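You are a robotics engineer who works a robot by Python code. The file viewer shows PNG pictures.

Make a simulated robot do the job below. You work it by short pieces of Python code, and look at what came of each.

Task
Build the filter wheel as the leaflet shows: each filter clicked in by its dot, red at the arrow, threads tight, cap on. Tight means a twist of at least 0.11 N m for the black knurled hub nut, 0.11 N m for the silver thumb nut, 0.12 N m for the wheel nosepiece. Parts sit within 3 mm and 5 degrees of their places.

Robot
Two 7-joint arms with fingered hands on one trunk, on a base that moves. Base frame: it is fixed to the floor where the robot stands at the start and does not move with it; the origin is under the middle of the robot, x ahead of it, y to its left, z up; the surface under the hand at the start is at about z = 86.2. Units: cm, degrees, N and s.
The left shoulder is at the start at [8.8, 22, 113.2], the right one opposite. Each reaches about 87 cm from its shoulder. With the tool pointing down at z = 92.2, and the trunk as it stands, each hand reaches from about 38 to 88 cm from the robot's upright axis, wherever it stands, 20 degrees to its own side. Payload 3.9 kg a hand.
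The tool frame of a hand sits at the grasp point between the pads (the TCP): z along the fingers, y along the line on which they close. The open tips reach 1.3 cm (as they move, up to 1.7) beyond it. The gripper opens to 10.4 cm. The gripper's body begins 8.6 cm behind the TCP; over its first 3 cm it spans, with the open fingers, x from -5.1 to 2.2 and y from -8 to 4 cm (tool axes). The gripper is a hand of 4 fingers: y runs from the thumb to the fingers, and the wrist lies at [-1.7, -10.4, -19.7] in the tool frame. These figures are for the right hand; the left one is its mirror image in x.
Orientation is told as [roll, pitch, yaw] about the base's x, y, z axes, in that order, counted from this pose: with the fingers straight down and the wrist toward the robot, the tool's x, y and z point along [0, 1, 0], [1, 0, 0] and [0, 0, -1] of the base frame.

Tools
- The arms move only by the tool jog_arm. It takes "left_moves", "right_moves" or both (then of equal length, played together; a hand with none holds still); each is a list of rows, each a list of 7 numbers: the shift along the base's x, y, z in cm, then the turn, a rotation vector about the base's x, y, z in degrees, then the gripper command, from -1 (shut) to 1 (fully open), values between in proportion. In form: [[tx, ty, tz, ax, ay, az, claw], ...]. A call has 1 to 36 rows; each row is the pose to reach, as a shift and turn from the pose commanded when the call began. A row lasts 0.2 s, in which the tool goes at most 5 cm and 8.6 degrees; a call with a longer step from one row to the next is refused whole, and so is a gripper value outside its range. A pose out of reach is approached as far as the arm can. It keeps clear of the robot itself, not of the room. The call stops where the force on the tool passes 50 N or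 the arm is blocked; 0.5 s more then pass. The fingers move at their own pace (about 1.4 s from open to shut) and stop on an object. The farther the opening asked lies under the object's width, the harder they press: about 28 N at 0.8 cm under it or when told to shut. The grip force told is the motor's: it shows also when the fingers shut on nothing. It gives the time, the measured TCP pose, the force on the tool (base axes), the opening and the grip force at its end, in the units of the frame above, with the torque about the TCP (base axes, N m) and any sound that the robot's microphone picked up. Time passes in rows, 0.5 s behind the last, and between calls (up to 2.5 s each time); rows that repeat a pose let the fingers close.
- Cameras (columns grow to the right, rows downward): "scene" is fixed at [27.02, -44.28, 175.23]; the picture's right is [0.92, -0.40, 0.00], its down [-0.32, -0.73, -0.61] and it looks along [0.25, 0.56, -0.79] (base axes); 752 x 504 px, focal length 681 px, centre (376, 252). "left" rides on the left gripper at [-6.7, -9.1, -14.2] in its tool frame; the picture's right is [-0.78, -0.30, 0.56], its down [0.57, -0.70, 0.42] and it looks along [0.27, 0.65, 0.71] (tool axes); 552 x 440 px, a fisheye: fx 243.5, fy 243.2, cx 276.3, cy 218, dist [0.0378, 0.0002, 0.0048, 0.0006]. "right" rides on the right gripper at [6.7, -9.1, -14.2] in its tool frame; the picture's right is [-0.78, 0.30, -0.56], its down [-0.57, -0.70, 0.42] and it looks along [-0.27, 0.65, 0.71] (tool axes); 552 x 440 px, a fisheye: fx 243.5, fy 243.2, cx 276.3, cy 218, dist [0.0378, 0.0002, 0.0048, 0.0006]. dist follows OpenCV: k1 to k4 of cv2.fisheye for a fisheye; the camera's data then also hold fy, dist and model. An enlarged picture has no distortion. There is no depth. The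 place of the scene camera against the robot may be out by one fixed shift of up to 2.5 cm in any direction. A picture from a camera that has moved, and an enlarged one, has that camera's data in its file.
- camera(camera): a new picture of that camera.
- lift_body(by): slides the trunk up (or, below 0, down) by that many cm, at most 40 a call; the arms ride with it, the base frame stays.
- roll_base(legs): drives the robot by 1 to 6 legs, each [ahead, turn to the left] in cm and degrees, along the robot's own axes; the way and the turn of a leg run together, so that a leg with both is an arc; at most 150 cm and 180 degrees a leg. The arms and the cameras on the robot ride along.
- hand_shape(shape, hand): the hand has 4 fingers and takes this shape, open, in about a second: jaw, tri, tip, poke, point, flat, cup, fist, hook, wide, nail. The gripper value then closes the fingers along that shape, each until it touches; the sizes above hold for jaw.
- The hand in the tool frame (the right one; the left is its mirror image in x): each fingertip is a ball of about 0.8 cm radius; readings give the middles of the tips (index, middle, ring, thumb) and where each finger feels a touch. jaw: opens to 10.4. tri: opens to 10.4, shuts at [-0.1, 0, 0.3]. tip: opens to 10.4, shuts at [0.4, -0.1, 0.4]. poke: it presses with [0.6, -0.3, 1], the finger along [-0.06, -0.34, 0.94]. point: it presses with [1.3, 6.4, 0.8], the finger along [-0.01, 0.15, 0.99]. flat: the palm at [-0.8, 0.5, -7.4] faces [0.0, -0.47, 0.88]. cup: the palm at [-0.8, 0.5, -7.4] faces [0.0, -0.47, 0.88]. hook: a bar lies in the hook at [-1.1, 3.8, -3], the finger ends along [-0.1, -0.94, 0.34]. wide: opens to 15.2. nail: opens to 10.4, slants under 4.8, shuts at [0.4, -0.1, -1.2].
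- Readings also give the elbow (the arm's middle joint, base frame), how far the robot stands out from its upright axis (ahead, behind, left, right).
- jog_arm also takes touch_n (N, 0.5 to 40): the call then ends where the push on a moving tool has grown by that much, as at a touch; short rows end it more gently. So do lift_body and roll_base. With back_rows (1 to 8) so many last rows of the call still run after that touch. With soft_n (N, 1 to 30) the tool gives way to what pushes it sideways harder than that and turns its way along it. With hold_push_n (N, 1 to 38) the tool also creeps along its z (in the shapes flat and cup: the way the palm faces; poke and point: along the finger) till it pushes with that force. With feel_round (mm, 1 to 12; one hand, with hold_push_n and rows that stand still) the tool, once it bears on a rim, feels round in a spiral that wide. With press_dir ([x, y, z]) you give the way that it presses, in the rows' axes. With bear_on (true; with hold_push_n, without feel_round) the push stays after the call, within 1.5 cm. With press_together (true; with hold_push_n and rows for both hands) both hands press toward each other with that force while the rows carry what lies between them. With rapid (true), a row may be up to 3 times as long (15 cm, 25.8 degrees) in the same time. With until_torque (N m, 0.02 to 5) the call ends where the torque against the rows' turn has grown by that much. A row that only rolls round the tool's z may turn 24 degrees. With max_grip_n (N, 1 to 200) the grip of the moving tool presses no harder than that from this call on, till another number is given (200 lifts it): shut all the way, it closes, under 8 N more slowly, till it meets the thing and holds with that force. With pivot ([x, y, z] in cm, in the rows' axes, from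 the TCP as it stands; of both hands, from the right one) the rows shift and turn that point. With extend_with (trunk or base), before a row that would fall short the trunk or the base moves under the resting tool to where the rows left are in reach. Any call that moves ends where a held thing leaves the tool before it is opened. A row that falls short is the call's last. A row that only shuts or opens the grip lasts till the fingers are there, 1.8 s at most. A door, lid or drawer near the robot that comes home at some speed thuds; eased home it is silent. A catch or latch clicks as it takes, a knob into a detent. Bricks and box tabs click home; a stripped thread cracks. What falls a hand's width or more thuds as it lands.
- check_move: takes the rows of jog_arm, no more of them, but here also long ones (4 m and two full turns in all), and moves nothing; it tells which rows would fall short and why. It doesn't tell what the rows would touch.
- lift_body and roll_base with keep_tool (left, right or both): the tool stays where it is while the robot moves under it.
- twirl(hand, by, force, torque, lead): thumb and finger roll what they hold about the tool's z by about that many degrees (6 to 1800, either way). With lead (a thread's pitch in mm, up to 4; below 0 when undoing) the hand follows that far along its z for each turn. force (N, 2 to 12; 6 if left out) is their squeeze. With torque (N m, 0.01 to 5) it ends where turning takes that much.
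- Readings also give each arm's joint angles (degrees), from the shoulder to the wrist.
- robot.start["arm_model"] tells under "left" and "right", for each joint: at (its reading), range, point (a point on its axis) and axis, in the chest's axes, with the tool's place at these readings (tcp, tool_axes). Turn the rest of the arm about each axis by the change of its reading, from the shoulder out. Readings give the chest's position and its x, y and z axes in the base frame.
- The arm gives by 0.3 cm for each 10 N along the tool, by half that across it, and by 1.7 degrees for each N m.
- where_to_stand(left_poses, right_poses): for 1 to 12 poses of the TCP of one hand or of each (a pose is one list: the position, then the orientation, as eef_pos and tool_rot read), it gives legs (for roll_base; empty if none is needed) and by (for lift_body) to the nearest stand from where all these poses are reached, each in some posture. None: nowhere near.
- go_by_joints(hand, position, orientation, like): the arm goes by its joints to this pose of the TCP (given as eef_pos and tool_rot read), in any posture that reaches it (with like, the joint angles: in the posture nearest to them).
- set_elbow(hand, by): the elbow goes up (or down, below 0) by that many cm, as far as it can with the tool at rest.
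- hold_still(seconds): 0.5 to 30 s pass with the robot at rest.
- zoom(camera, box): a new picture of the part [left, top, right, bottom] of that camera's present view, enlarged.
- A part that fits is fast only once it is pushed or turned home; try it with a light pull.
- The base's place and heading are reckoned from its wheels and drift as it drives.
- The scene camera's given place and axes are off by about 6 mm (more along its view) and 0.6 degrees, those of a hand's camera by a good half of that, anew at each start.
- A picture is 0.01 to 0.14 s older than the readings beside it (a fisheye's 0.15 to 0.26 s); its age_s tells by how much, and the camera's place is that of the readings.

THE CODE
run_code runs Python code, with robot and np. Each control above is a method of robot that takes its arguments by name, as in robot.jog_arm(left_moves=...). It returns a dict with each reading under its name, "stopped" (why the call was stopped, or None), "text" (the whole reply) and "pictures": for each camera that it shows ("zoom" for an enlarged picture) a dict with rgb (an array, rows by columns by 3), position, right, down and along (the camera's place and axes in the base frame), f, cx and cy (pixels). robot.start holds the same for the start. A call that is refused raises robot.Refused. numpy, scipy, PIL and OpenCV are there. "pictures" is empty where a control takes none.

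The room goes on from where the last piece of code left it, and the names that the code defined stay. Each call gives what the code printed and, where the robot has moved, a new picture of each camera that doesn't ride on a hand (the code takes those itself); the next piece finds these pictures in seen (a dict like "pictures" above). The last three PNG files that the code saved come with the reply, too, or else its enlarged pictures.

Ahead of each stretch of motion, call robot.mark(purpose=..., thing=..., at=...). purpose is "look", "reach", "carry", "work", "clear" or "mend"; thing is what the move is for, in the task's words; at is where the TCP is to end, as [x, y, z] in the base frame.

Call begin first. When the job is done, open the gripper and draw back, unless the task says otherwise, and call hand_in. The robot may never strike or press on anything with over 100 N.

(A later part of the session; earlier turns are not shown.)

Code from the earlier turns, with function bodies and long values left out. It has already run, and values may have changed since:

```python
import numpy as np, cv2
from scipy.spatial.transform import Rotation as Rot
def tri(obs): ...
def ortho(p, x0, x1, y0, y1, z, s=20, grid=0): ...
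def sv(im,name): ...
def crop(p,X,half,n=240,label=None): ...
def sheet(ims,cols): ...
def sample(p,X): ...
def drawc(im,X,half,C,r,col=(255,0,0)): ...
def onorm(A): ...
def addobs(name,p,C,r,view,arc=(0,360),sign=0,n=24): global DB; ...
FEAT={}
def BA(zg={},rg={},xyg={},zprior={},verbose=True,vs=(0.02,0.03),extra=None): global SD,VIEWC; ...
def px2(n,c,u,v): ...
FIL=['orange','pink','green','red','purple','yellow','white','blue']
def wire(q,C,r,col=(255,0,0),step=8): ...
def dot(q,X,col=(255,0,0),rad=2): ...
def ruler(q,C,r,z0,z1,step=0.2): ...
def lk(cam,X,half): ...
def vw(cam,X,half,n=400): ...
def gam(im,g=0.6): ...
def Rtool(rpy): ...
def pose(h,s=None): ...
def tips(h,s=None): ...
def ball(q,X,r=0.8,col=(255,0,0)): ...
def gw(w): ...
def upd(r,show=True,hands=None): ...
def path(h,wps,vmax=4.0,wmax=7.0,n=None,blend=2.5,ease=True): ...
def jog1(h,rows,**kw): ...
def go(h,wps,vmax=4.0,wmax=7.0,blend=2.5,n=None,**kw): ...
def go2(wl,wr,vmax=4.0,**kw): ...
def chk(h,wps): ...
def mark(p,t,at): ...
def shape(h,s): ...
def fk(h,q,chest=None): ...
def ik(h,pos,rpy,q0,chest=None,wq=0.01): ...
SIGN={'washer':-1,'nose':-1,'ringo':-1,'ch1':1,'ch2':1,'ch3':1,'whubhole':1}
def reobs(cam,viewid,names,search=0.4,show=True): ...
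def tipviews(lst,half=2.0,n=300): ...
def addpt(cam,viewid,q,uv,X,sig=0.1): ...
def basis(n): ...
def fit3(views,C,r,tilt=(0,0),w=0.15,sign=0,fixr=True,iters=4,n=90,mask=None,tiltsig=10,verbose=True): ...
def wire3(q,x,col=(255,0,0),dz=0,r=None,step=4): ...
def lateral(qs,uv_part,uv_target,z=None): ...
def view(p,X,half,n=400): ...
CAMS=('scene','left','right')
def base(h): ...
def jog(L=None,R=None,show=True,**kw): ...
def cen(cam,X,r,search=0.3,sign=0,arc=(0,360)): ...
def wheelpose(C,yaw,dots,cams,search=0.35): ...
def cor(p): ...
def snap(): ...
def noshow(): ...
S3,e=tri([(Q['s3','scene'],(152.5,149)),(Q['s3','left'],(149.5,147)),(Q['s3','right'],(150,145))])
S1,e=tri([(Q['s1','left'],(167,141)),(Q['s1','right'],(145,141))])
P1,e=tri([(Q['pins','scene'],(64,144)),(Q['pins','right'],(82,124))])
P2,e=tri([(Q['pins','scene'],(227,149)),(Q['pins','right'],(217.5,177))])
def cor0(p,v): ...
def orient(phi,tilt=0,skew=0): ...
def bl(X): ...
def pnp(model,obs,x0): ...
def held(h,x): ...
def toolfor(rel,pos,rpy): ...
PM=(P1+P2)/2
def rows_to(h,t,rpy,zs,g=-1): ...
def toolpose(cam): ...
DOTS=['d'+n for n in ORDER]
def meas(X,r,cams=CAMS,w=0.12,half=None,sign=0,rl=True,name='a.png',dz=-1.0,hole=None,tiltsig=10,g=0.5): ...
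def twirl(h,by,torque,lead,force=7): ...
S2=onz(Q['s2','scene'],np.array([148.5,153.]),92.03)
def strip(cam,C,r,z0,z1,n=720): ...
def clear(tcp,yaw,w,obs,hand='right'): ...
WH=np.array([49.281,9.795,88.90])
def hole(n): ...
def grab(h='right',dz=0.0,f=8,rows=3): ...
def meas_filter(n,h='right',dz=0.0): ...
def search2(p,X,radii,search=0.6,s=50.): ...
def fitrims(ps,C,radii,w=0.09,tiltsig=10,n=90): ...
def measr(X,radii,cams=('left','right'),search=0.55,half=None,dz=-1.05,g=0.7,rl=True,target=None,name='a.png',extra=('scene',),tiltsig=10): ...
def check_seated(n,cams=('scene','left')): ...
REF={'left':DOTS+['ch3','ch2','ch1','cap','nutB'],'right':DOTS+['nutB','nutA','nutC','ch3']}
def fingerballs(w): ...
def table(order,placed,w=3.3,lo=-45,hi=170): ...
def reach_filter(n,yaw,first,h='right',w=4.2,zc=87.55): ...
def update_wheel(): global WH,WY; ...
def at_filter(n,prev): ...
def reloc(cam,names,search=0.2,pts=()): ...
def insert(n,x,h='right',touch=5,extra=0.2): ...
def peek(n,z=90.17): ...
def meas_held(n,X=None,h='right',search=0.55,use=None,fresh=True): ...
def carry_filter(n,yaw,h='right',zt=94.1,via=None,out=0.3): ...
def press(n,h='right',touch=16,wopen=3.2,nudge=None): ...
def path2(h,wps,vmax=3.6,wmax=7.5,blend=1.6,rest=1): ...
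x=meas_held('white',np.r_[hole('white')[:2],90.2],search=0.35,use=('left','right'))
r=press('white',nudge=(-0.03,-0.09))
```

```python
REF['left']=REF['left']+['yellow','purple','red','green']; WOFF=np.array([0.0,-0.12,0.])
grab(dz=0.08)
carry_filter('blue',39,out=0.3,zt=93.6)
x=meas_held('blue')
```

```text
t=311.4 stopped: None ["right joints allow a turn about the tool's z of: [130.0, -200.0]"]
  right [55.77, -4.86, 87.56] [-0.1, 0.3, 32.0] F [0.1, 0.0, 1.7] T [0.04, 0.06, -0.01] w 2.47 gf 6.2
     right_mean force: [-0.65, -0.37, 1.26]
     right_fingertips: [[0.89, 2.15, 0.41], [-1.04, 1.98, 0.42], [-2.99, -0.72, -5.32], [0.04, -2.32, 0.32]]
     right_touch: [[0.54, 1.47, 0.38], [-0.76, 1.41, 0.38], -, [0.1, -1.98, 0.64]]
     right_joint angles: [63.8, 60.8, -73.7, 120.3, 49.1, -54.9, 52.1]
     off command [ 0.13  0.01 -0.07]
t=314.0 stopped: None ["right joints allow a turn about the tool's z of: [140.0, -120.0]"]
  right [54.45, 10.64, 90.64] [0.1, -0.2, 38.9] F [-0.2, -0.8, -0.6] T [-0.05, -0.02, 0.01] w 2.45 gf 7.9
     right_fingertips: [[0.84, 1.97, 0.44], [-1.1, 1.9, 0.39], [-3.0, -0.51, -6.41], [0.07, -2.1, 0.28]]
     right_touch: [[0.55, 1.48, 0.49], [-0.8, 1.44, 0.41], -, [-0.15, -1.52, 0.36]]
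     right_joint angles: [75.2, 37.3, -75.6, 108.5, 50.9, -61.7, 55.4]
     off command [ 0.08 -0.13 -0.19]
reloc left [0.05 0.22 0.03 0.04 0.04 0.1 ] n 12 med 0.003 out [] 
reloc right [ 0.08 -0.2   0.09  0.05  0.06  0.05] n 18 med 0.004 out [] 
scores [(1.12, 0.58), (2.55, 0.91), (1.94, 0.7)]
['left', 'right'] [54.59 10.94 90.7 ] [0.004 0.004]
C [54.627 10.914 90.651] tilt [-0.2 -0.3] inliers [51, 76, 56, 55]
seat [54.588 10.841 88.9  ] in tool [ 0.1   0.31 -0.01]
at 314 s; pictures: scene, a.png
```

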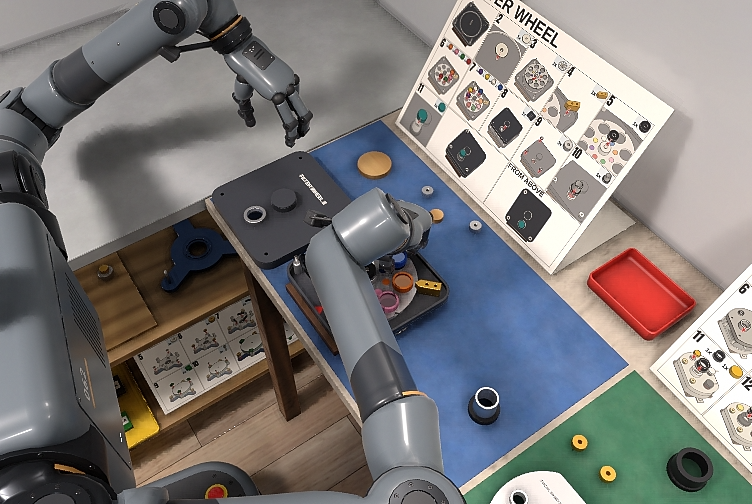

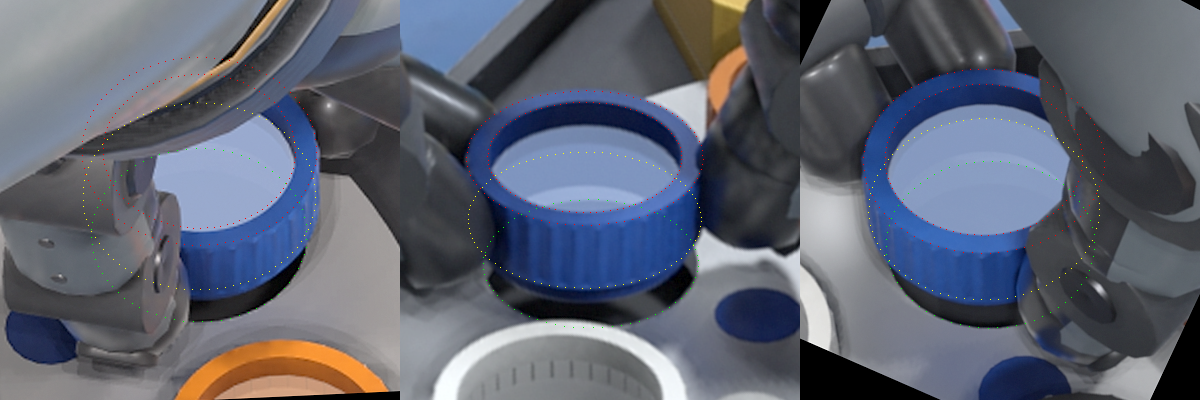

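```python
x[1]+=0.04; x[3:5]=0
r=insert('blue',x)
x=meas_held('blue',np.r_[hole('blue')[:2],90.2],search=0.35,use=('left','right'))
```

```text
shift [-0.04 -0.11] gap 0.34
t=315.9 stopped: stopped in row 7 (right hand): the force on the tool changed by as much as was asked; the commanded pose now lies on the row's line, as far along as the tool got ["right joints allow a turn about the tool's z of: [140.0, -120.0]", "stopped in row 7 (right hand): the force on the tool changed by as much as was asked; the commanded pose now lies on the row's line, as far along as the tool got"]
  right [54.37, 10.58, 90.36] [0.1, -0.2, 38.9] F [-0.6, -0.5, 0.8] T [-0.02, 0.01, 0.02] w 2.42 gf 7.8
     right_fingertips: [[0.84, 1.97, 0.44], [-1.1, 1.9, 0.39], [-3.0, -0.51, -6.41], [0.07, -2.1, 0.28]]
     right_touch: [[0.48, 1.52, 0.45], [-0.74, 1.39, 0.42], -, [-0.11, -1.58, 0.41]]
     right_joint angles: [74.9, 37.3, -76.3, 108.4, 50.3, -61.1, 55.7]
reloc left [0.05 0.22 0.06 0.03 0.04 0.12] n 11 med 0.005 out [] 
reloc right [ 0.02 -0.06  0.06 -0.04 -0.01  0.08] n 18 med 0.005 out [] 
scores [(1.07, 0.56), (2.6, 1.1), (2.05, 0.89)]
['left', 'right'] [54.55 10.81 90.33] [0.002 0.002]
C [54.571 10.791 90.297] tilt [-0.1 -0.2] inliers [57, 77, 57, 54]
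seat [54.588 10.841 88.9  ] in tool [0.04 0.29 0.06]
at 316 s; pictures: scene, a.png
```

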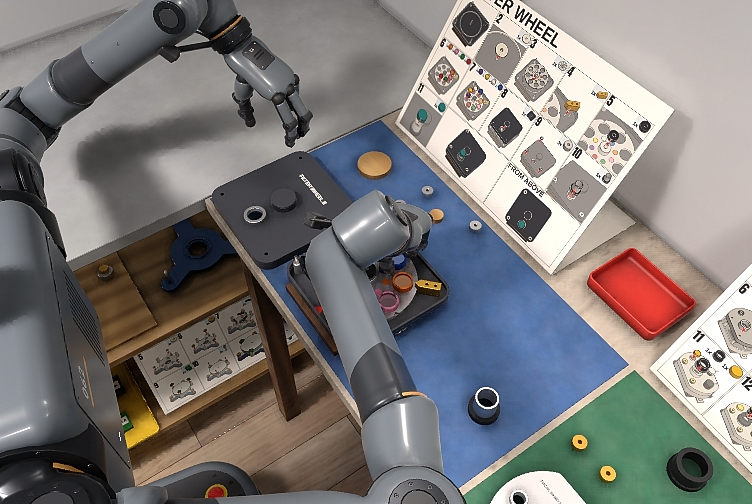

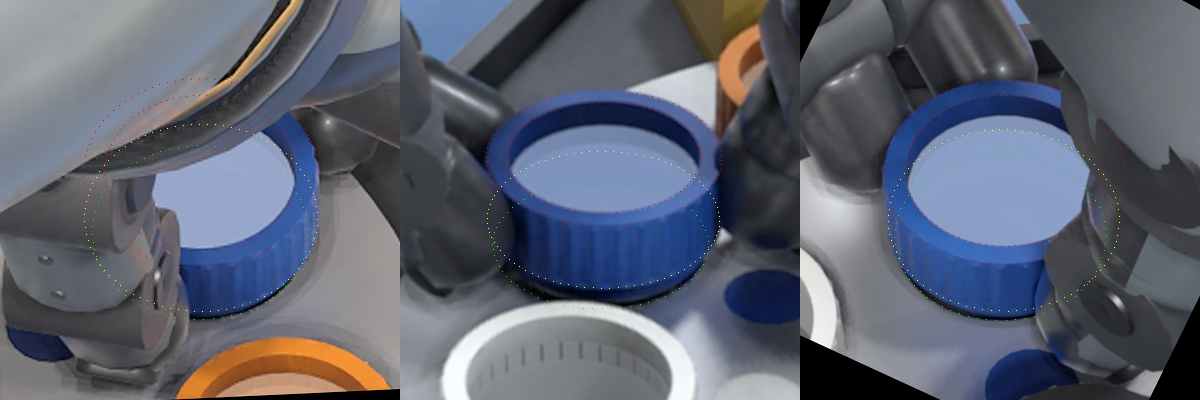

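```python
o,R=pose('right'); nd=np.array([0.01,0.04,0.0]); d=R@np.array([0,0.1,0])+[0,0,1.6]+nd; wopen=3.2
mark('work','blue filter',o+d-[0,0,0.55])
jog1('right',[np.r_[nd,0,0,0,-1],np.r_[nd,0,0,0,gw(wopen)],np.r_[nd[:2],0.7,0,0,0,gw(wopen)],np.r_[d,0,0,0,gw(wopen-0.3)],np.r_[d,0,0,0,gw(0.6)]],max_grip_n=8)
x=meas_held('blue',np.r_[hole('blue')[:2],90.15],search=0.3,use=('left','right'))
```

```text
t=318.9 stopped: None ["right joints allow a turn about the tool's z of: [140.0, -120.0]"]
  right [54.39, 10.63, 92.07] [0.1, -0.3, 38.9] F [0.5, 0.6, -0.1] T [-0.01, -0.02, -0.02] w 0.68 gf 0.1
     right_fingertips: [[0.87, 1.0, 0.4], [-1.04, 0.96, 0.26], [-3.05, -0.65, -5.47], [-0.05, -1.01, 0.18]]
     right_joint angles: [76.1, 37.7, -75.0, 108.9, 52.2, -62.3, 55.2]
     off command [-0.07 -0.05  0.11]
reloc left [0.05 0.21 0.04 0.04 0.05 0.1 ] n 12 med 0.003 out [] 
reloc right [ 0.1  -0.11  0.1   0.02  0.08  0.13] n 18 med 0.003 out [] 
scores [(1.21, 0.66), (1.56, 0.68), (1.2, 0.62)]
['left', 'right'] [54.59 10.82 90.01] [0.017 0.017]
C [54.611 10.825 89.99 ] tilt [ 0.2 -0.5] inliers [31, 56, 42, 41]
seat [54.588 10.841 88.9  ] in tool [0.01 0.28 2.08]
at 319 s; pictures: scene, a.png
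```

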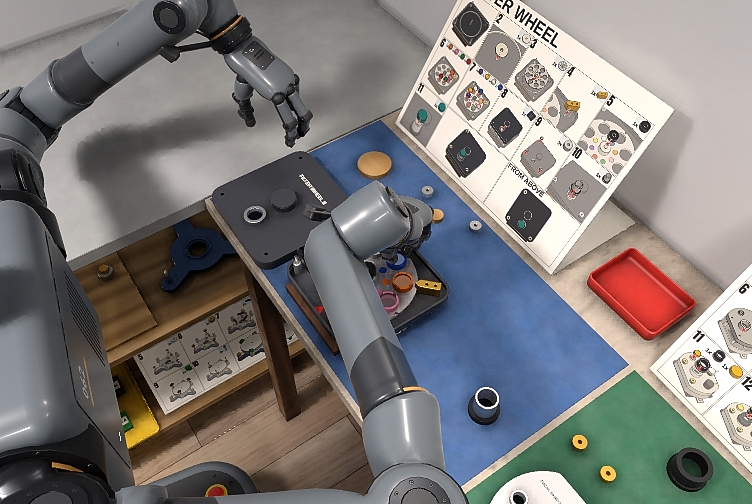

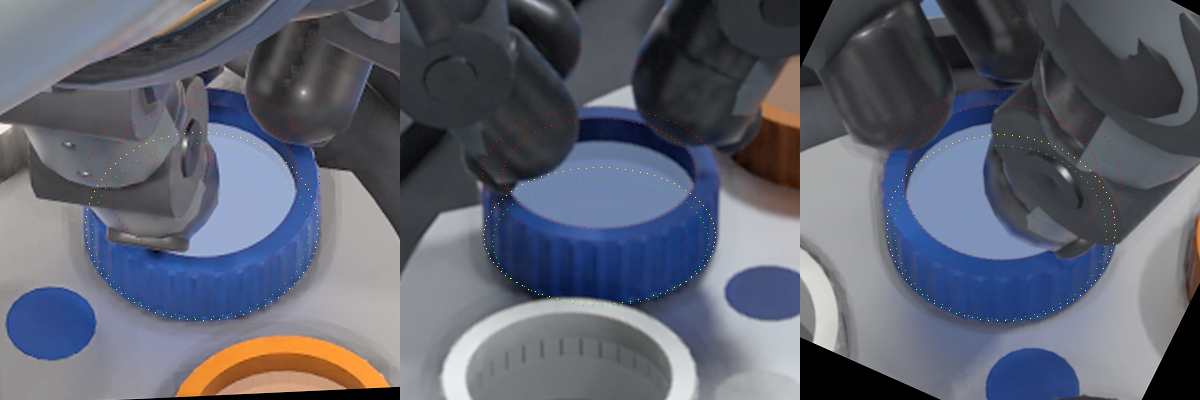

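```python
r=jog1('right',[[0,0,-z,0,0,0,gw(0.6)] for z in (0.3,0.55,0.72,0.88,1.04,1.18)],touch_n=16)
DONE=list(FIL); update_wheel(); REF['left']=DOTS+['ch3','ch2','ch1','cap','yellow','purple','red','green','white']; reloc('left',REF['left'],search=0.35)
for n in ('ch1','ch2','ch3'): print(n,FEAT[n].round(3))
KC=(FEAT['ch1'][:3]+FEAT['ch3'][:3])/2; print(KC)
ims=[]
for X,r_ in ((KC+[0,0,1.3],2.15),(np.r_[KC[:2]+5.407*np.array([np.cos(np.radians(190.7)),np.sin(np.radians(190.7))]),KC[2]+0.8],1.83)):
    for c in CAMS[:2]:
        q=vw(c,X-[0,0,0.5],3,400); q['rgb']=gam(q['rgb'],0.6); ruler(q,X,r_,87.8,89.6,0.2); ims.append(q['rgb'])
sv(sheet(ims,2),'a.png')
```

```text
t=320.3 stopped: None ["right joints allow a turn about the tool's z of: [140.0, -120.0]", 'heard: snap']
  right [54.49, 10.62, 91.42] [0.1, -0.3, 38.9] F [-2.0, -1.1, 9.8] T [-0.15, 0.1, -0.02] w 0.66 gf 0.0
     right_fingertips: [[0.76, 1.09, 0.38], [-1.16, 1.08, 0.31], [-3.05, -0.65, -5.47], [0.03, -1.22, 0.24]]
     right_touch: [-, -, -, [0.02, -1.56, 1.27]]
     right_joint angles: [75.5, 37.2, -75.4, 108.3, 51.3, -61.7, 55.1]
     off command [ 0.03 -0.06  0.64]
wheel hidden
reloc left [ 0.1   0.21  0.04 -0.03  0.05  0.04] n 12 med 0.004 out [] 
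ch1 [49.016 38.931 87.914  0.305]
ch2 [34.067 36.063 87.914  0.305]
ch3 [36.932 21.115 87.914  0.305]
[42.97411215 30.02288421 87.91425026]
at 320 s; pictures: scene, a.png
```

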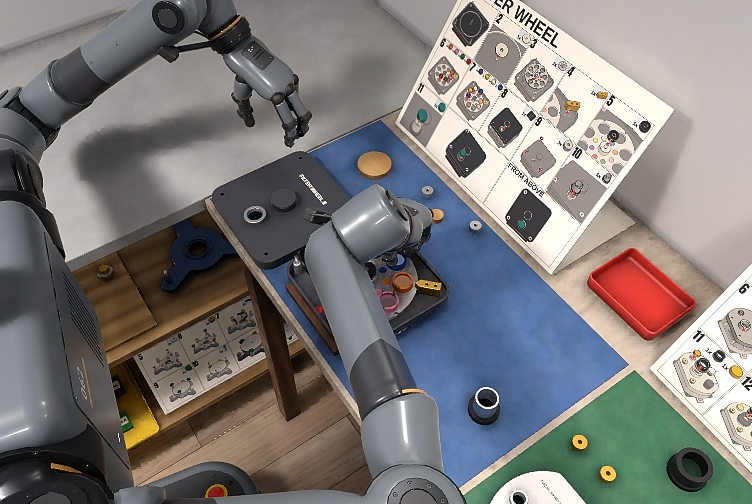

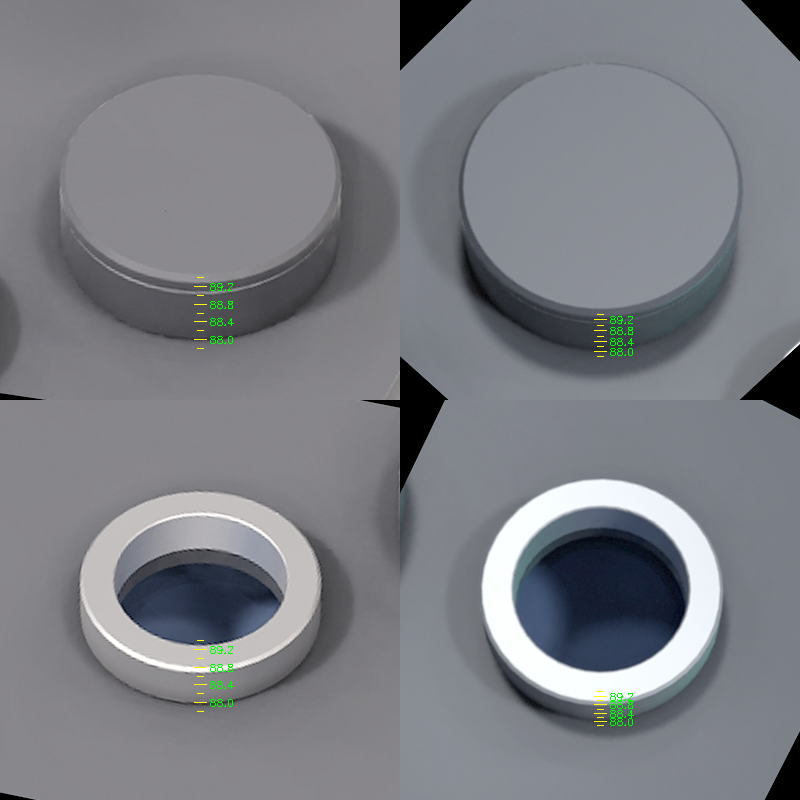

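```python
o,R=pose('right'); NO=FEAT['nose']
wr=[(o+[0,0,2.4],None,gw(1.5)),(o+[0.5,-6,5],[0,0,48],gw(3.5)),([NO[0],NO[1],98.5],[0,0,70],gw(4.6))]
rpy=[0,0,-50]; t=np.r_[KC[:2],89.3]-Rtool(rpy)@np.array([0.1,0.0,0])
wl=[(t+[0,0,4.5],rpy,gw(5.7)),(t,rpy,gw(5.6))]
mark('reach','cover',t)
n=len(path('right',wr,3.6))+2
rl=path('left',wl,2.0,n=n); rr=path('right',wr,3.6,n=n)
jog(np.r_[rl,rl[-1:]],np.r_[rr,rr[-1:]])
update_wheel(); REF['right']=DOTS+FIL+['nutB','nutA','ch3','cap','nose']; reloc('right',REF['right'],search=0.4)
for n in FIL: check_seated(n,('scene','right'))
ims=[gam(vw(c,KC+[0,0,1],4.5,400)['rgb'],0.6) for c in CAMS]
sv(sheet(ims,3),'a.png')
p=lk('scene',WH,12); sv(gam(ortho(p,WH[0]-11,WH[0]+11,WH[1]-11,WH[1]+11,88.9,36),0.7),'b.png')
```

```text
t=323.4 stopped: None ["left joints allow a turn about the tool's z of: [180.0, -30.0]", "right joints allow a turn about the tool's z of: [180.0, -160.0]"]
  left [42.72, 29.9, 89.3] [-0.1, 0.1, -49.9] F [-0.2, -0.3, 3.9] T [-0.09, -0.02, -0.01] w 5.58 gf 0.0
     left_fingertips: [[-1.01, 3.7, 0.38], [1.13, 3.47, 0.36], [2.99, -0.76, -5.31], [0.0, -3.62, 0.29]]
     left_touch: [[-1.45, 3.73, 1.27], [1.23, 3.47, 1.27], -, [-0.37, -4.15, 1.24]]
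     left_joint angles: [-12.2, 58.1, 15.3, 135.0, 80.7, -77.5, -19.4]
  right [56.02, -14.78, 98.53] [-0.2, -0.1, 70.0] F [-0.3, 0.0, -0.2] T [0.0, -0.01, 0.0] w 4.47 gf 0.1
     right_fingertips: [[0.96, 2.92, 0.46], [-1.1, 2.97, 0.43], [-3.05, -0.65, -5.47], [-0.01, -3.17, 0.32]]
     right_joint angles: [67.3, 75.7, -55.3, 111.2, 108.9, -60.1, -22.5]
     off command [-0.18 -0.06  0.  ]
     off command [0.03 0.03 0.03]
wheel [ 49.287   9.79  191.215] 7 0.004
reloc right [ 0.13 -0.05  0.08  0.07  0.01 -0.03] n 15 med 0.006 out [] 
orange C [53.784  6.782 89.895] tilt [0.3 0.7] inliers [82, 90, 66, 75]
pink C [50.341  4.48  89.908] tilt [0.2 0.8] inliers [87, 90, 71, 87]
green C [46.284  5.288 89.904] tilt [0.1 0.7] inliers [80, 87, 77, 85]
red C [43.988  8.737 89.894] tilt [0.1 0.6] inliers [85, 85, 65, 87]
purple C [44.797 12.798 89.891] tilt [0.3 0.6] inliers [86, 73, 79, 61]
yellow C [48.242 15.108 89.879] tilt [0.1 0.6] inliers [85, 89, 44, 61]
white C [52.302 14.295 89.885] tilt [0.2 0.6] inliers [89, 90, 53, 60]
blue C [54.6   10.854 89.874] tilt [0.1 0.6] inliers [81, 88, 71, 69]
at 323 s; pictures: scene, a.png, b.png
```

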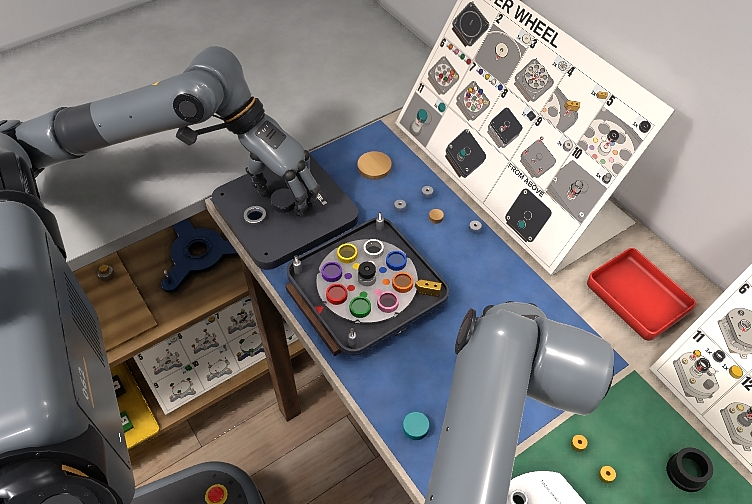

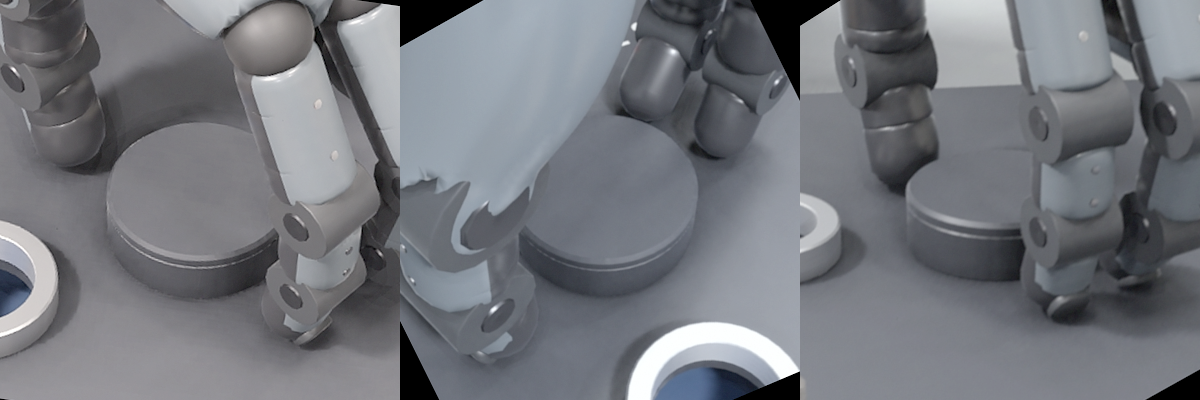

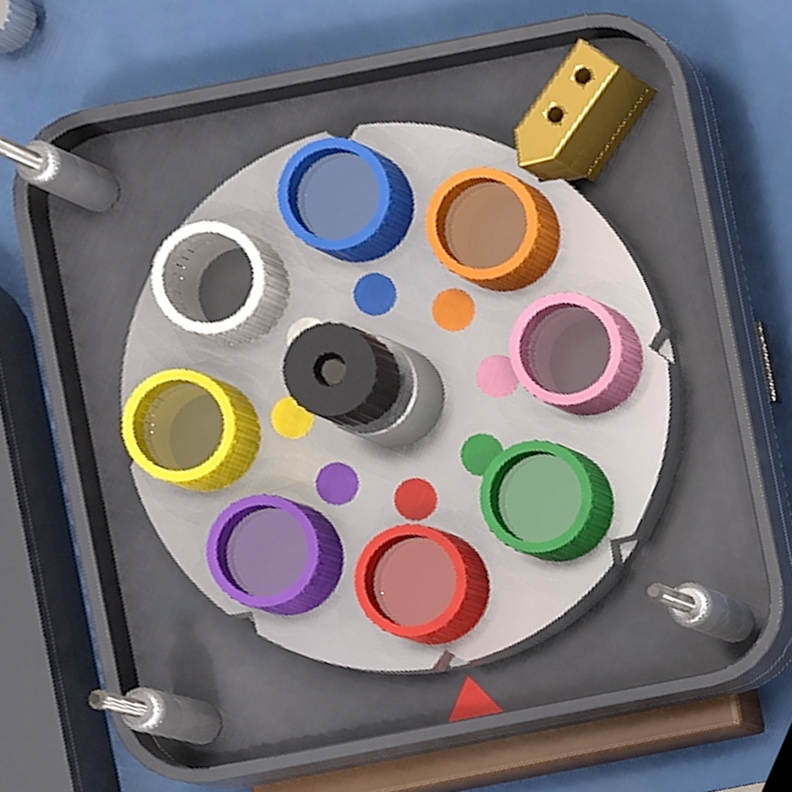

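```python
obs=[]
for c in ('scene','right'):
    for P in (P1,P2):
        m=cen(c,np.r_[P[:2],89.95],0.245,0.2,sign=1); obs.append((m[0],m[1]))
print('brass holes',tri([obs[0],obs[2]]),tri([obs[1],obs[3]]))
q=vw('right',S3-[0,0,1.6],2.3,500); q['rgb']=gam(q['rgb'],0.7); ruler(q,S3,0.55,88.6,92.2,0.2)
q2=vw('right',PM,2.6,500); q2['rgb']=gam(q2['rgb'],0.6)
sv(sheet([q['rgb'],q2['rgb']],2),'b.png')
mark('reach','cover',t)
jog(L=[[0.12,0.05,0.08,0,0,0,gw(5.2)]]+[[0.12,0.05,0.08,0,0,0,-1]]*3,max_grip_n=24)
mark('carry','cover',[49.3,9.8,92.1])
jog(L=[[0,0,z,0,0,0,-1] for z in (0.2,0.6,1.2,1.8,2.2,2.3,2.3)])
snap(); sv(sheet([gam(vw(c,KC+[0,0,3],4.5,400)['rgb'],0.6) for c in CAMS]+[gam(vw('right',KC+[0,0,2],13,400)['rgb'],0.6)],2),'a.png')
```

```text
brass holes (array([56.75672581,  4.74932344, 89.90752501]), [0.004512769490084149, 0.004512769490081251]) (array([57.81170441,  3.9921769 , 89.9113991 ]), [0.007262720199422454, 0.007262720199400262])
t=324.6 stopped: None ["left joints allow a turn about the tool's z of: [180.0, -30.0]"]
  left [42.93, 29.95, 89.42] [-0.2, 0.3, -50.1] F [-2.9, -0.3, -0.2] T [0.03, 0.02, 0.01] w 3.51 gf 24.5
     left_mean force: [-1.52, 0.44, 0.34]
     left_fingertips: [[-0.9, 2.71, 0.27], [1.16, 2.57, 0.28], [2.97, -0.68, -6.2], [0.01, -2.46, 0.2]]
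     left_touch: [[-0.75, 2.22, 0.31], [0.9, 2.09, 0.26], -, [0.03, -1.79, 0.17]]
     left_joint angles: [-12.0, 58.2, 15.2, 134.8, 80.9, -77.7, -19.3]
     off command [-0.09 -0.06  0.04]
t=326.2 stopped: None ["left joints allow a turn about the tool's z of: [180.0, -20.0]"]
  left [43.03, 30.12, 91.62] [-0.2, 0.3, -50.1] F [0.2, -0.1, -4.3] T [0.0, 0.0, -0.03] w 3.5 gf 23.6
     left_fingertips: [[-0.9, 2.71, 0.27], [1.16, 2.57, 0.28], [3.02, -0.51, -6.39], [0.01, -2.46, 0.2]]
     left_touch: [[-0.72, 2.22, 0.38], [0.92, 2.16, 0.3], -, [0.06, -1.8, 0.22]]
     left_joint angles: [-10.2, 59.4, 17.7, 135.3, 83.6, -80.0, -17.5]
     off command [ 0.01  0.11 -0.06]
at 326 s; pictures: scene, b.png, a.png
```

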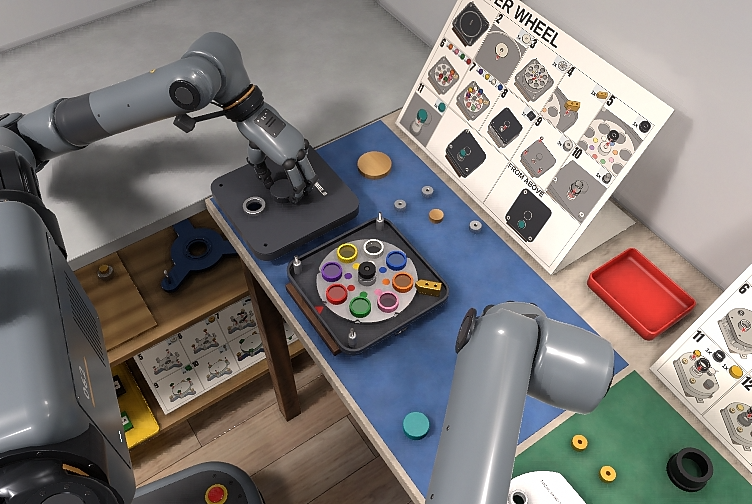

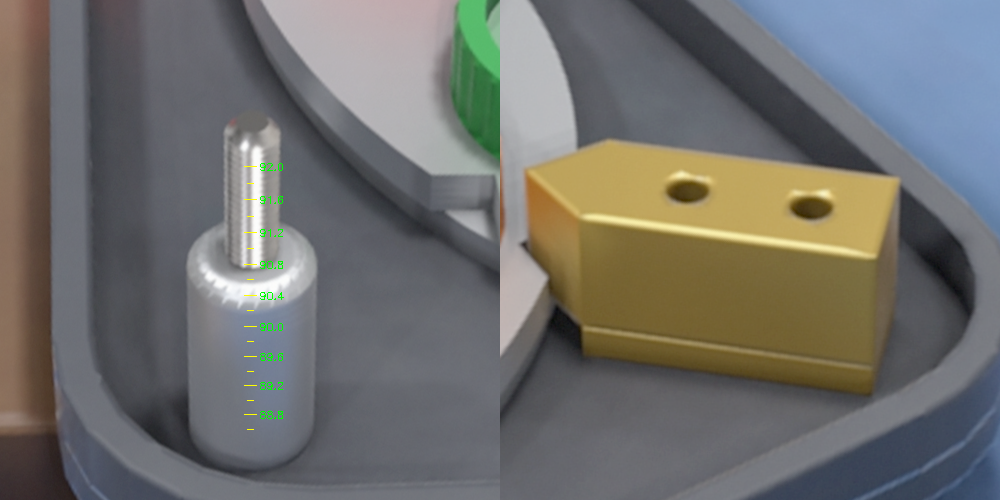

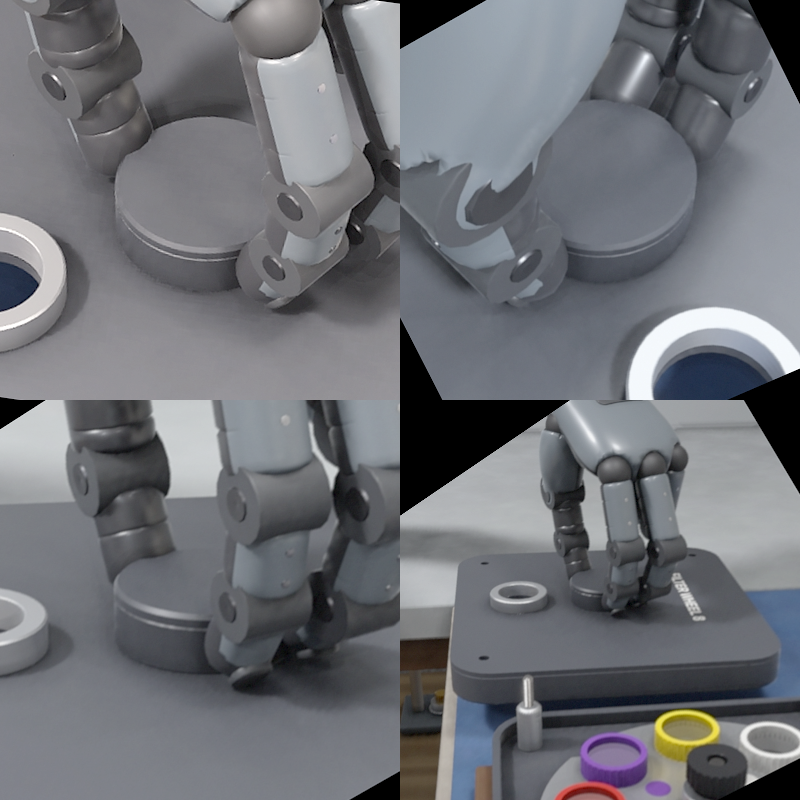

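```python
HS=np.linalg.norm(FEAT['ch1'][:2]-FEAT['ch3'][:2])/np.sqrt(8); print(HS, np.linalg.norm(S1[:2]-S3[:2])/np.sqrt(8))
CM={'ch1':(HS,HS,0),'ch2':(-HS,HS,0),'ch3':(-HS,-HS,0),'ring':(-5.4,0,0.8)}
def coverpose(x0,cams,search=0.4,show=True):
    R=Rot.from_euler('xyz',x0[3:],degrees=True).as_matrix(); obs=[]; ims=[]
    for n in CM:
        X=x0[:3]+R@np.array(CM[n]); r=1.29 if n=='ring' else 0.305
        for c in cams:
            m=cen(c,X,r,search,sign=1)
            if m is None: continue
            ok=m[4]<0.011 and abs(m[3]-r)<0.035
            if ok: obs.append((n,m[0],m[1]))
            ims.append(drawc(gam(crop(m[0],X,r+0.6,150,n+c[0]+('' if ok else ' X')),0.6),X,r+0.6,m[2],m[3]))
    if show: sv(sheet(ims,6),'b.png')
    return pnp(CM,obs,x0)
REF['right']=DOTS+FIL+['nutB','nutA','cap','nose']; reloc('right',REF['right'],search=0.4)
REF['left']=DOTS+FIL+['cap','nutB']; reloc('left',REF['left'],search=0.4)
xc=coverpose(np.r_[KC+[0.1,0.1,2.25],0,0,10.85],CAMS)
print('studs yaw',np.degrees(np.arctan2(*(S1-S3)[1::-1]))-45,(S1+S3)/2)
```

```text
7.6110257781555735 7.610469005497322
reloc right [ 0.03 -0.03 -0.    0.06  0.01  0.01] n 14 med 0.006 out [] 
reloc left [0.15 0.12 0.03 0.07 0.05 0.03] n 13 med 0.005 out [] 
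pose [43.15 29.96 90.13 -0.46  0.09 10.8 ] res [0.03 0.03 0.01 0.02 0.01 0.01 0.   0.01 0.02 0.  ]
studs yaw 10.82815355633911 [49.28681307  9.77221351 92.02657459]
at 326 s; pictures: b.png
```

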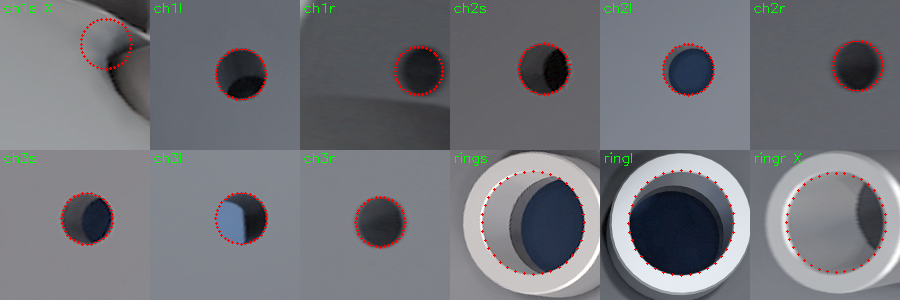

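```python
relC=held('left',xc); o,R=pose('left'); CT=np.array([49.287,9.778])
t,rpy=toolfor(relC,np.r_[CT,92.75],[0,0,10.83]); print(t,rpy)
mark('carry','cover',t-[0,0,1.9])
jog1('left',path2('left',[(o+[0,0,4.0],),(o+[0.6,-2,5.3],),(t+[0,0,2.7],rpy),(t,rpy)],vmax=2.4,blend=1.0,rest=1))
snap(); REF['right']=['nutB','nutA','nutC','cap','nose']; reloc('right',REF['right'],search=0.4); reloc('left',['cap','nose','nutB','nutA','nutC'],search=0.4)
xc=coverpose(np.r_[CT,92.75,0,0,10.83],CAMS)
```

```text
[49.16999961  9.92817191 94.2397178 ] [  0.104598     0.6529359  -50.07142604]
t=329.6 stopped: None ["left joints allow a turn about the tool's z of: [200.0, -130.0]"]
  left [49.04, 9.75, 94.27] [0.2, 0.9, -50.0] F [0.3, -0.2, -3.8] T [0.02, 0.02, 0.01] w 3.46 gf 24.4
     left_fingertips: [[-0.9, 2.71, 0.27], [1.16, 2.57, 0.28], [3.0, -0.35, -6.52], [-0.15, -2.4, 0.32]]
     left_touch: [[-0.68, 2.17, 0.38], [0.93, 2.1, 0.3], -, [-0.18, -1.79, 0.28]]
     left_joint angles: [33.0, 56.4, -28.7, 133.2, 64.5, -77.1, 15.8]
     off command [-0.12 -0.07 -0.03]
reloc right [ 0.02  0.01  0.    0.01  0.04 -0.  ] n 1 med 0.001 out [] ['cap']
reloc left [ 0.14  0.07  0.02 -0.02  0.03  0.01] n 2 med 0.01 out [] ['nutB', 'nutA']
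pose [49.28  9.65 92.69 -1.45 -1.32 11.95] res [0.01 0.01 0.04 0.01 0.03 0.03 0.02 0.01]
at 330 s; pictures: scene, b.png
```

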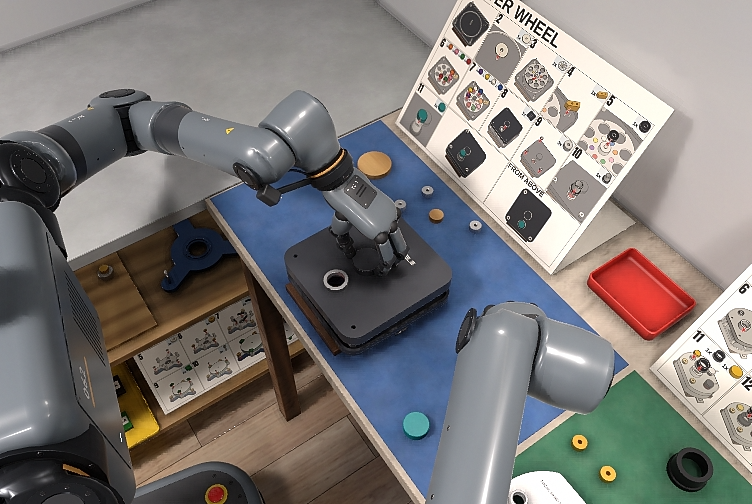

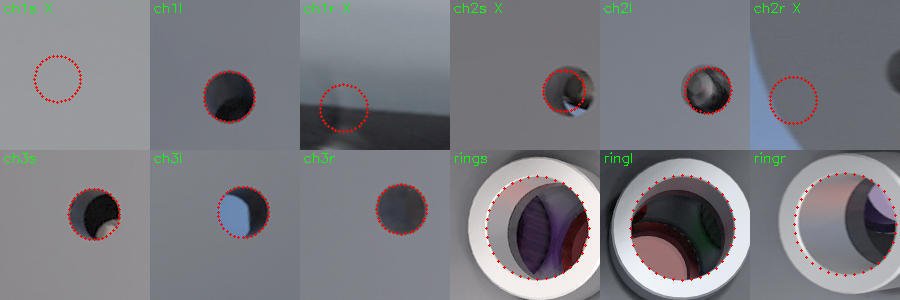

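```python
xc=coverpose(xc,CAMS,search=0.15)
Rc=Rot.from_euler('xyz',xc[3:],degrees=True).as_matrix()
for n,S_ in (('ch1',S1),('ch2',S2),('ch3',S3)): print(n,(xc[:3]+Rc@np.array(CM[n])-S_).round(2))
```

```text
pose [49.28  9.66 92.69 -1.31 -1.16 11.92] res [0.01 0.04 0.03 0.03 0.03 0.02 0.04 0.03]
ch1 [-0.18 -0.    0.65]
ch2 [-0.12 -0.27  0.33]
ch3 [ 0.16 -0.23  0.68]
at 330 s; pictures: b.png
```

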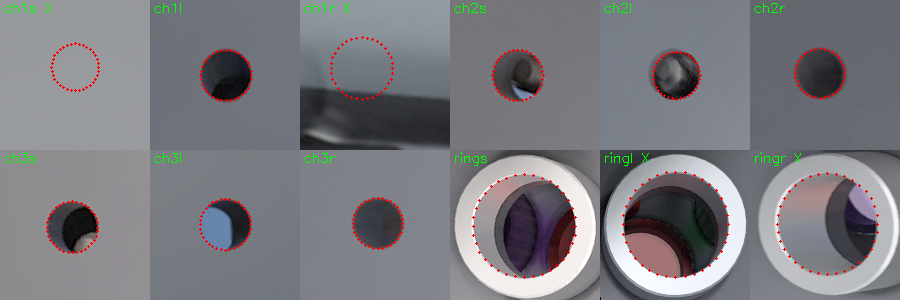

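```python
relC=held('left',xc)
t,rpy=toolfor(relC,np.r_[CT,90.85],[0,0,10.83]); print(t,rpy)
mark('carry','cover',t)
jog(L=rows_to('left',t,rpy,[1.85,1.7,1.5,1.3,1.1,0.85,0.6,0.35,0.15,0,-0.15,-0.3]),touch_n=5)
snap(); reloc('right',REF['right'],search=0.4); reloc('left',['cap','nose','nutB','nutA','nutC'],search=0.4)
ims=[]
for S_ in (S1,S2,S3):
    for c in CAMS:
        q=vw(c,S_-[0,0,0.7],1.8,300); ims.append(gam(q['rgb'],0.7) if q else np.zeros((300,300,3),np.uint8))
sv(sheet(ims,3),'a.png')
sv(gam(vw('right',np.r_[CT,89.5],12,700)['rgb'],0.6),'b.png')
```

```text
[49.08891202  9.84376034 92.43699407] [ -0.20958427   2.60618098 -51.08462345]
t=332.2 stopped: None ["left joints allow a turn about the tool's z of: [200.0, -130.0]"]
  left [49.13, 9.89, 92.36] [-0.5, 2.1, -50.9] F [-0.3, 0.6, -2.1] T [-0.02, 0.01, 0.03] w 3.35 gf 24.6
     left_fingertips: [[-0.92, 2.74, 0.42], [1.16, 2.57, 0.28], [3.0, -0.35, -6.52], [-0.15, -2.4, 0.32]]
     left_touch: [[-0.68, 2.2, 0.44], [0.9, 2.1, 0.32], -, [-0.04, -1.77, 0.31]]
     left_joint angles: [32.3, 55.8, -30.4, 131.5, 64.2, -76.2, 13.8]
     off command [-0.08 -0.02  0.19]
reloc right [ 0.04 -0.03  0.02  0.02  0.04  0.  ] n 1 med 0.0 out [] ['cap']
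reloc left [ 0.08  0.09  0.02 -0.01  0.05  0.04] n 2 med 0.002 out [] ['nutB', 'nutA']
at 332 s; pictures: scene, a.png, b.png
```

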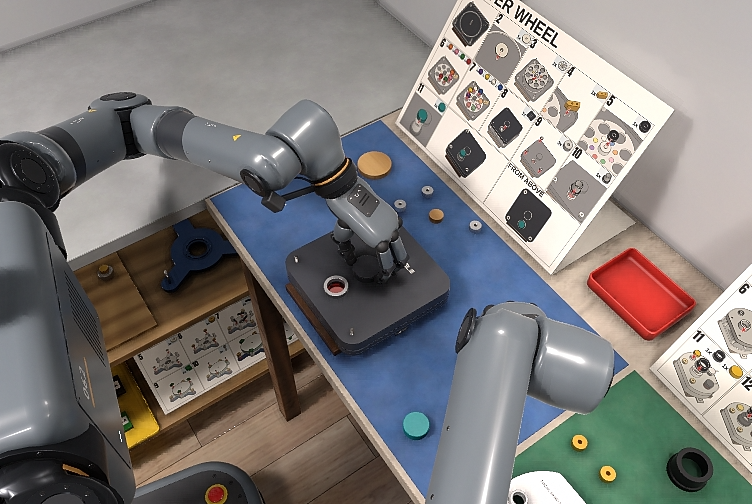

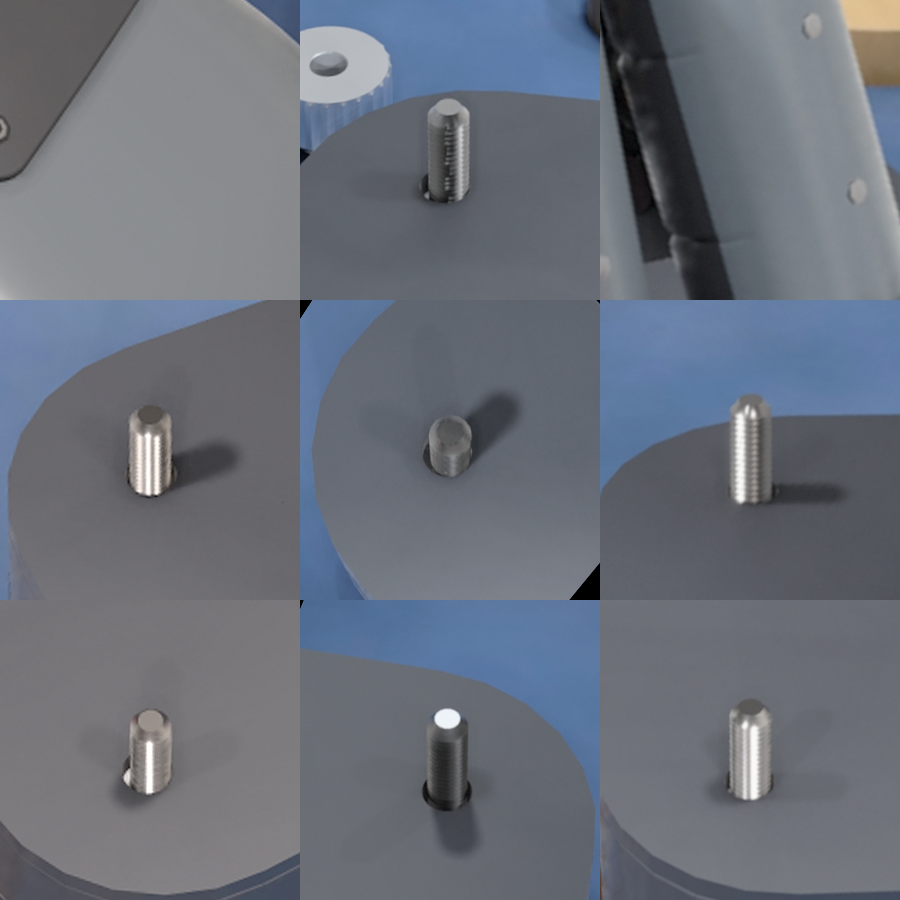

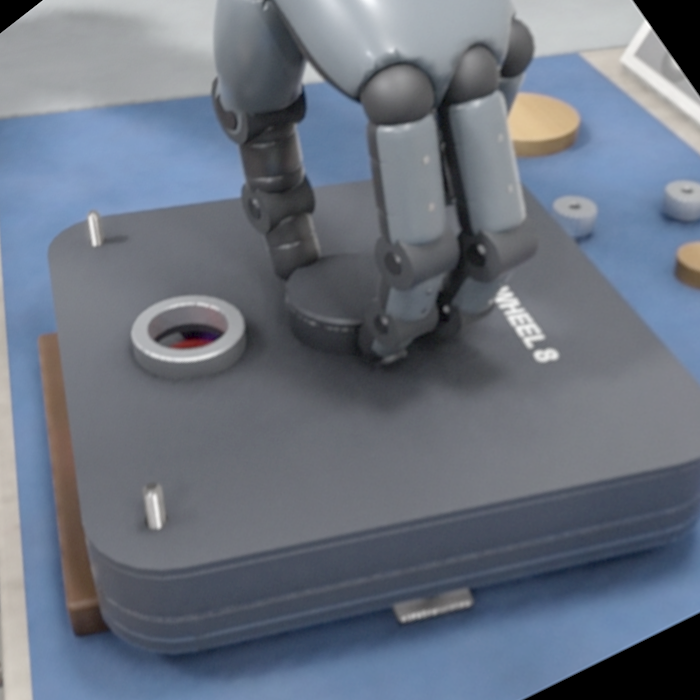

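```python
o,R=pose('left')
mark('clear','cover',o+[0,0,3])
jog(L=[[0,0,0.05,0,0,0,gw(5.6)]],show=False)
NB=FEAT['nutB']; OFFT=np.array([-0.36,-0.15,0]); rpy=[0,0,-45]; t=np.r_[NB[:2],87.5]-Rtool(rpy)@OFFT
mark('reach','silver thumb nut',t)
jog1('left',path2('left',[(o+[0,0,2.6],None,gw(5.6)),(t+[-1,-1,8.5],rpy,gw(7)),(t+[0,0,7.5],rpy,gw(8))],rest=0))
shape('left','tip')
snap()
FEAT['cringi']=np.r_[CT+5.4*np.array([np.cos(np.radians(190.83)),np.sin(np.radians(190.83))]),91.6,1.29]; SIGN['cringi']=1
reloc('right',['cap','nose','nutA'],search=0.4)
for n in ('nutA','nutB','nutC'):
    m=cen('scene',FEAT[n][:3],0.96,0.5); print(n,FEAT[n].round(2),m[2].round(2),round(m[3],3),round(m[4],4))
ims=[];qs=[]
for S_ in (S1,S2,S3):
    for c in ('scene','right'):
        q=vw(c,S_-[0,0,0.7],1.5,300); q['rgb']=gam(q['rgb'],0.7); ruler(q,S_,0.25,90.5,92.1,0.1) if c=='right' else dot(q,S_); ims.append(q['rgb'])
sv(sheet(ims,2),'a.png')
```

```text
t=335.9 stopped: None ["left joints allow a turn about the tool's z of: [160.0, -170.0]"]
  left [61.11, 22.86, 94.96] [-0.2, 0.4, -45.0] F [1.4, -0.1, 0.4] T [0.02, 0.01, 0.01] w 8.01 gf 0.0
     left_fingertips: [[-1.15, 4.78, 0.44], [1.13, 4.65, 0.48], [2.99, -0.69, -5.43], [0.07, -4.84, 0.23]]
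     left_joint angles: [37.8, 58.4, -21.8, 105.4, 76.2, -75.0, -6.3]
     off command [-0.07  0.03  0.06]
t=336.8 stopped: None []
  left [61.13, 22.75, 94.88] [-0.1, 0.4, -45.0] F [0.4, 0.1, -0.1] T [-0.05, 0.01, 0.01] w 9.43 gf 0.1
     left_fingertips: [[-1.18, 5.46, 0.38], [1.2, -0.32, -4.31], [2.99, -0.69, -5.43], [0.11, -6.09, 0.13]]
     left_joint angles: [37.7, 58.4, -21.9, 105.6, 76.1, -75.0, -6.2]
reloc right nothing
nutA [66.35 23.61 87.41  0.96] [66.34 23.61 87.41] 0.952 0.0068
nutB [60.76 22.63 87.41  0.96] [60.76 22.63 87.41] 0.957 0.0052
nutC [69.77 13.63 87.41  0.96] [70.11 13.57 87.41] 0.953 0.0023
at 339 s; pictures: scene, a.png
```

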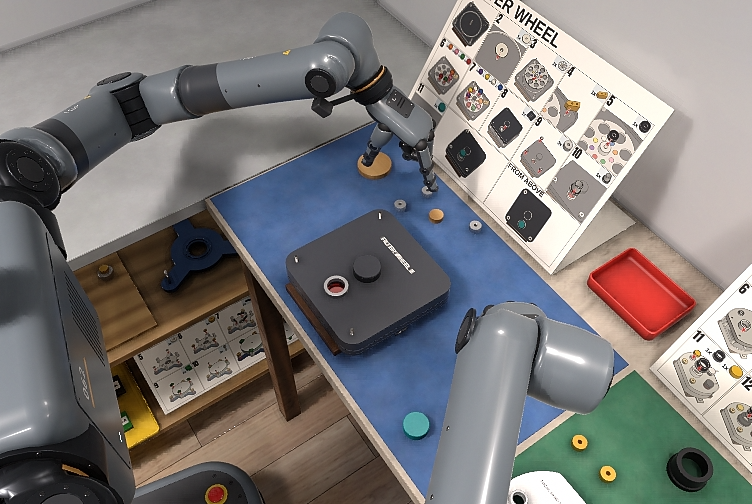

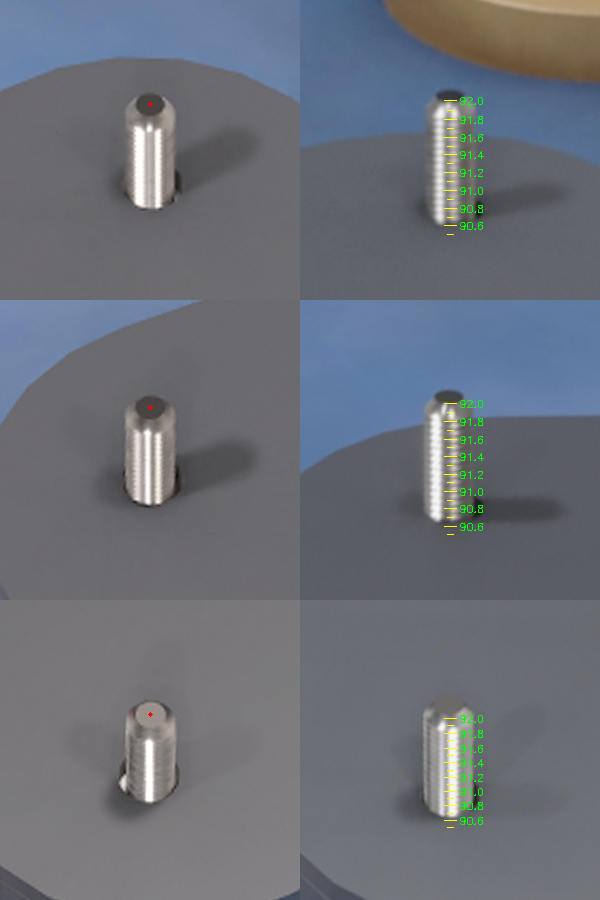

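```python
FEAT['nutC'][:2]=[70.11,13.57]
def nutviews(X,half=2.6,h='left',r=0.96,name='a.png',cams=CAMS):
    ims=[]
    for c in cams:
        q=vw(c,np.array(X)-[0,0,0.5],half,400)
        if q is None: ims.append(np.zeros((400,400,3),np.uint8)); continue
        q['rgb']=gam(q['rgb'],0.7); wire(q,X,r,(0,255,0),6); ims.append(q['rgb'])
    sv(sheet(ims,3),name)
t=np.r_[NB[:2],87.55]-Rtool(rpy)@OFFT
mark('reach','silver thumb nut',t)
jog1('left',path2('left',[(t+[0,0,4.0],rpy,gw(3.6)),(t,rpy,gw(3.1))],vmax=1.3,blend=0.3,rest=1))
snap(); nutviews(NB[:3]); print(tips('left').round(2))
```

```text
t=340.9 stopped: None ["left joints allow a turn about the tool's z of: [160.0, -170.0]"]
  left [61.01, 22.69, 87.59] [-0.1, 0.4, -45.0] F [0.4, -0.7, -0.1] T [-0.04, -0.02, 0.01] w 2.75 gf 0.0
     left_fingertips: [[-0.87, 2.13, 0.43], [1.08, -0.37, -4.59], [2.99, -0.69, -5.43], [-0.07, -2.3, 0.3]]
     left_joint angles: [31.8, 55.8, -25.3, 104.2, 71.0, -68.0, -9.1]
     off command [-0.11 -0.09  0.04]
[[61.9  20.57 87.15]
 [61.54 23.7  92.18]
 [62.67 25.27 93.02]
 [59.33 24.27 87.31]]
at 341 s; pictures: scene, a.png
```

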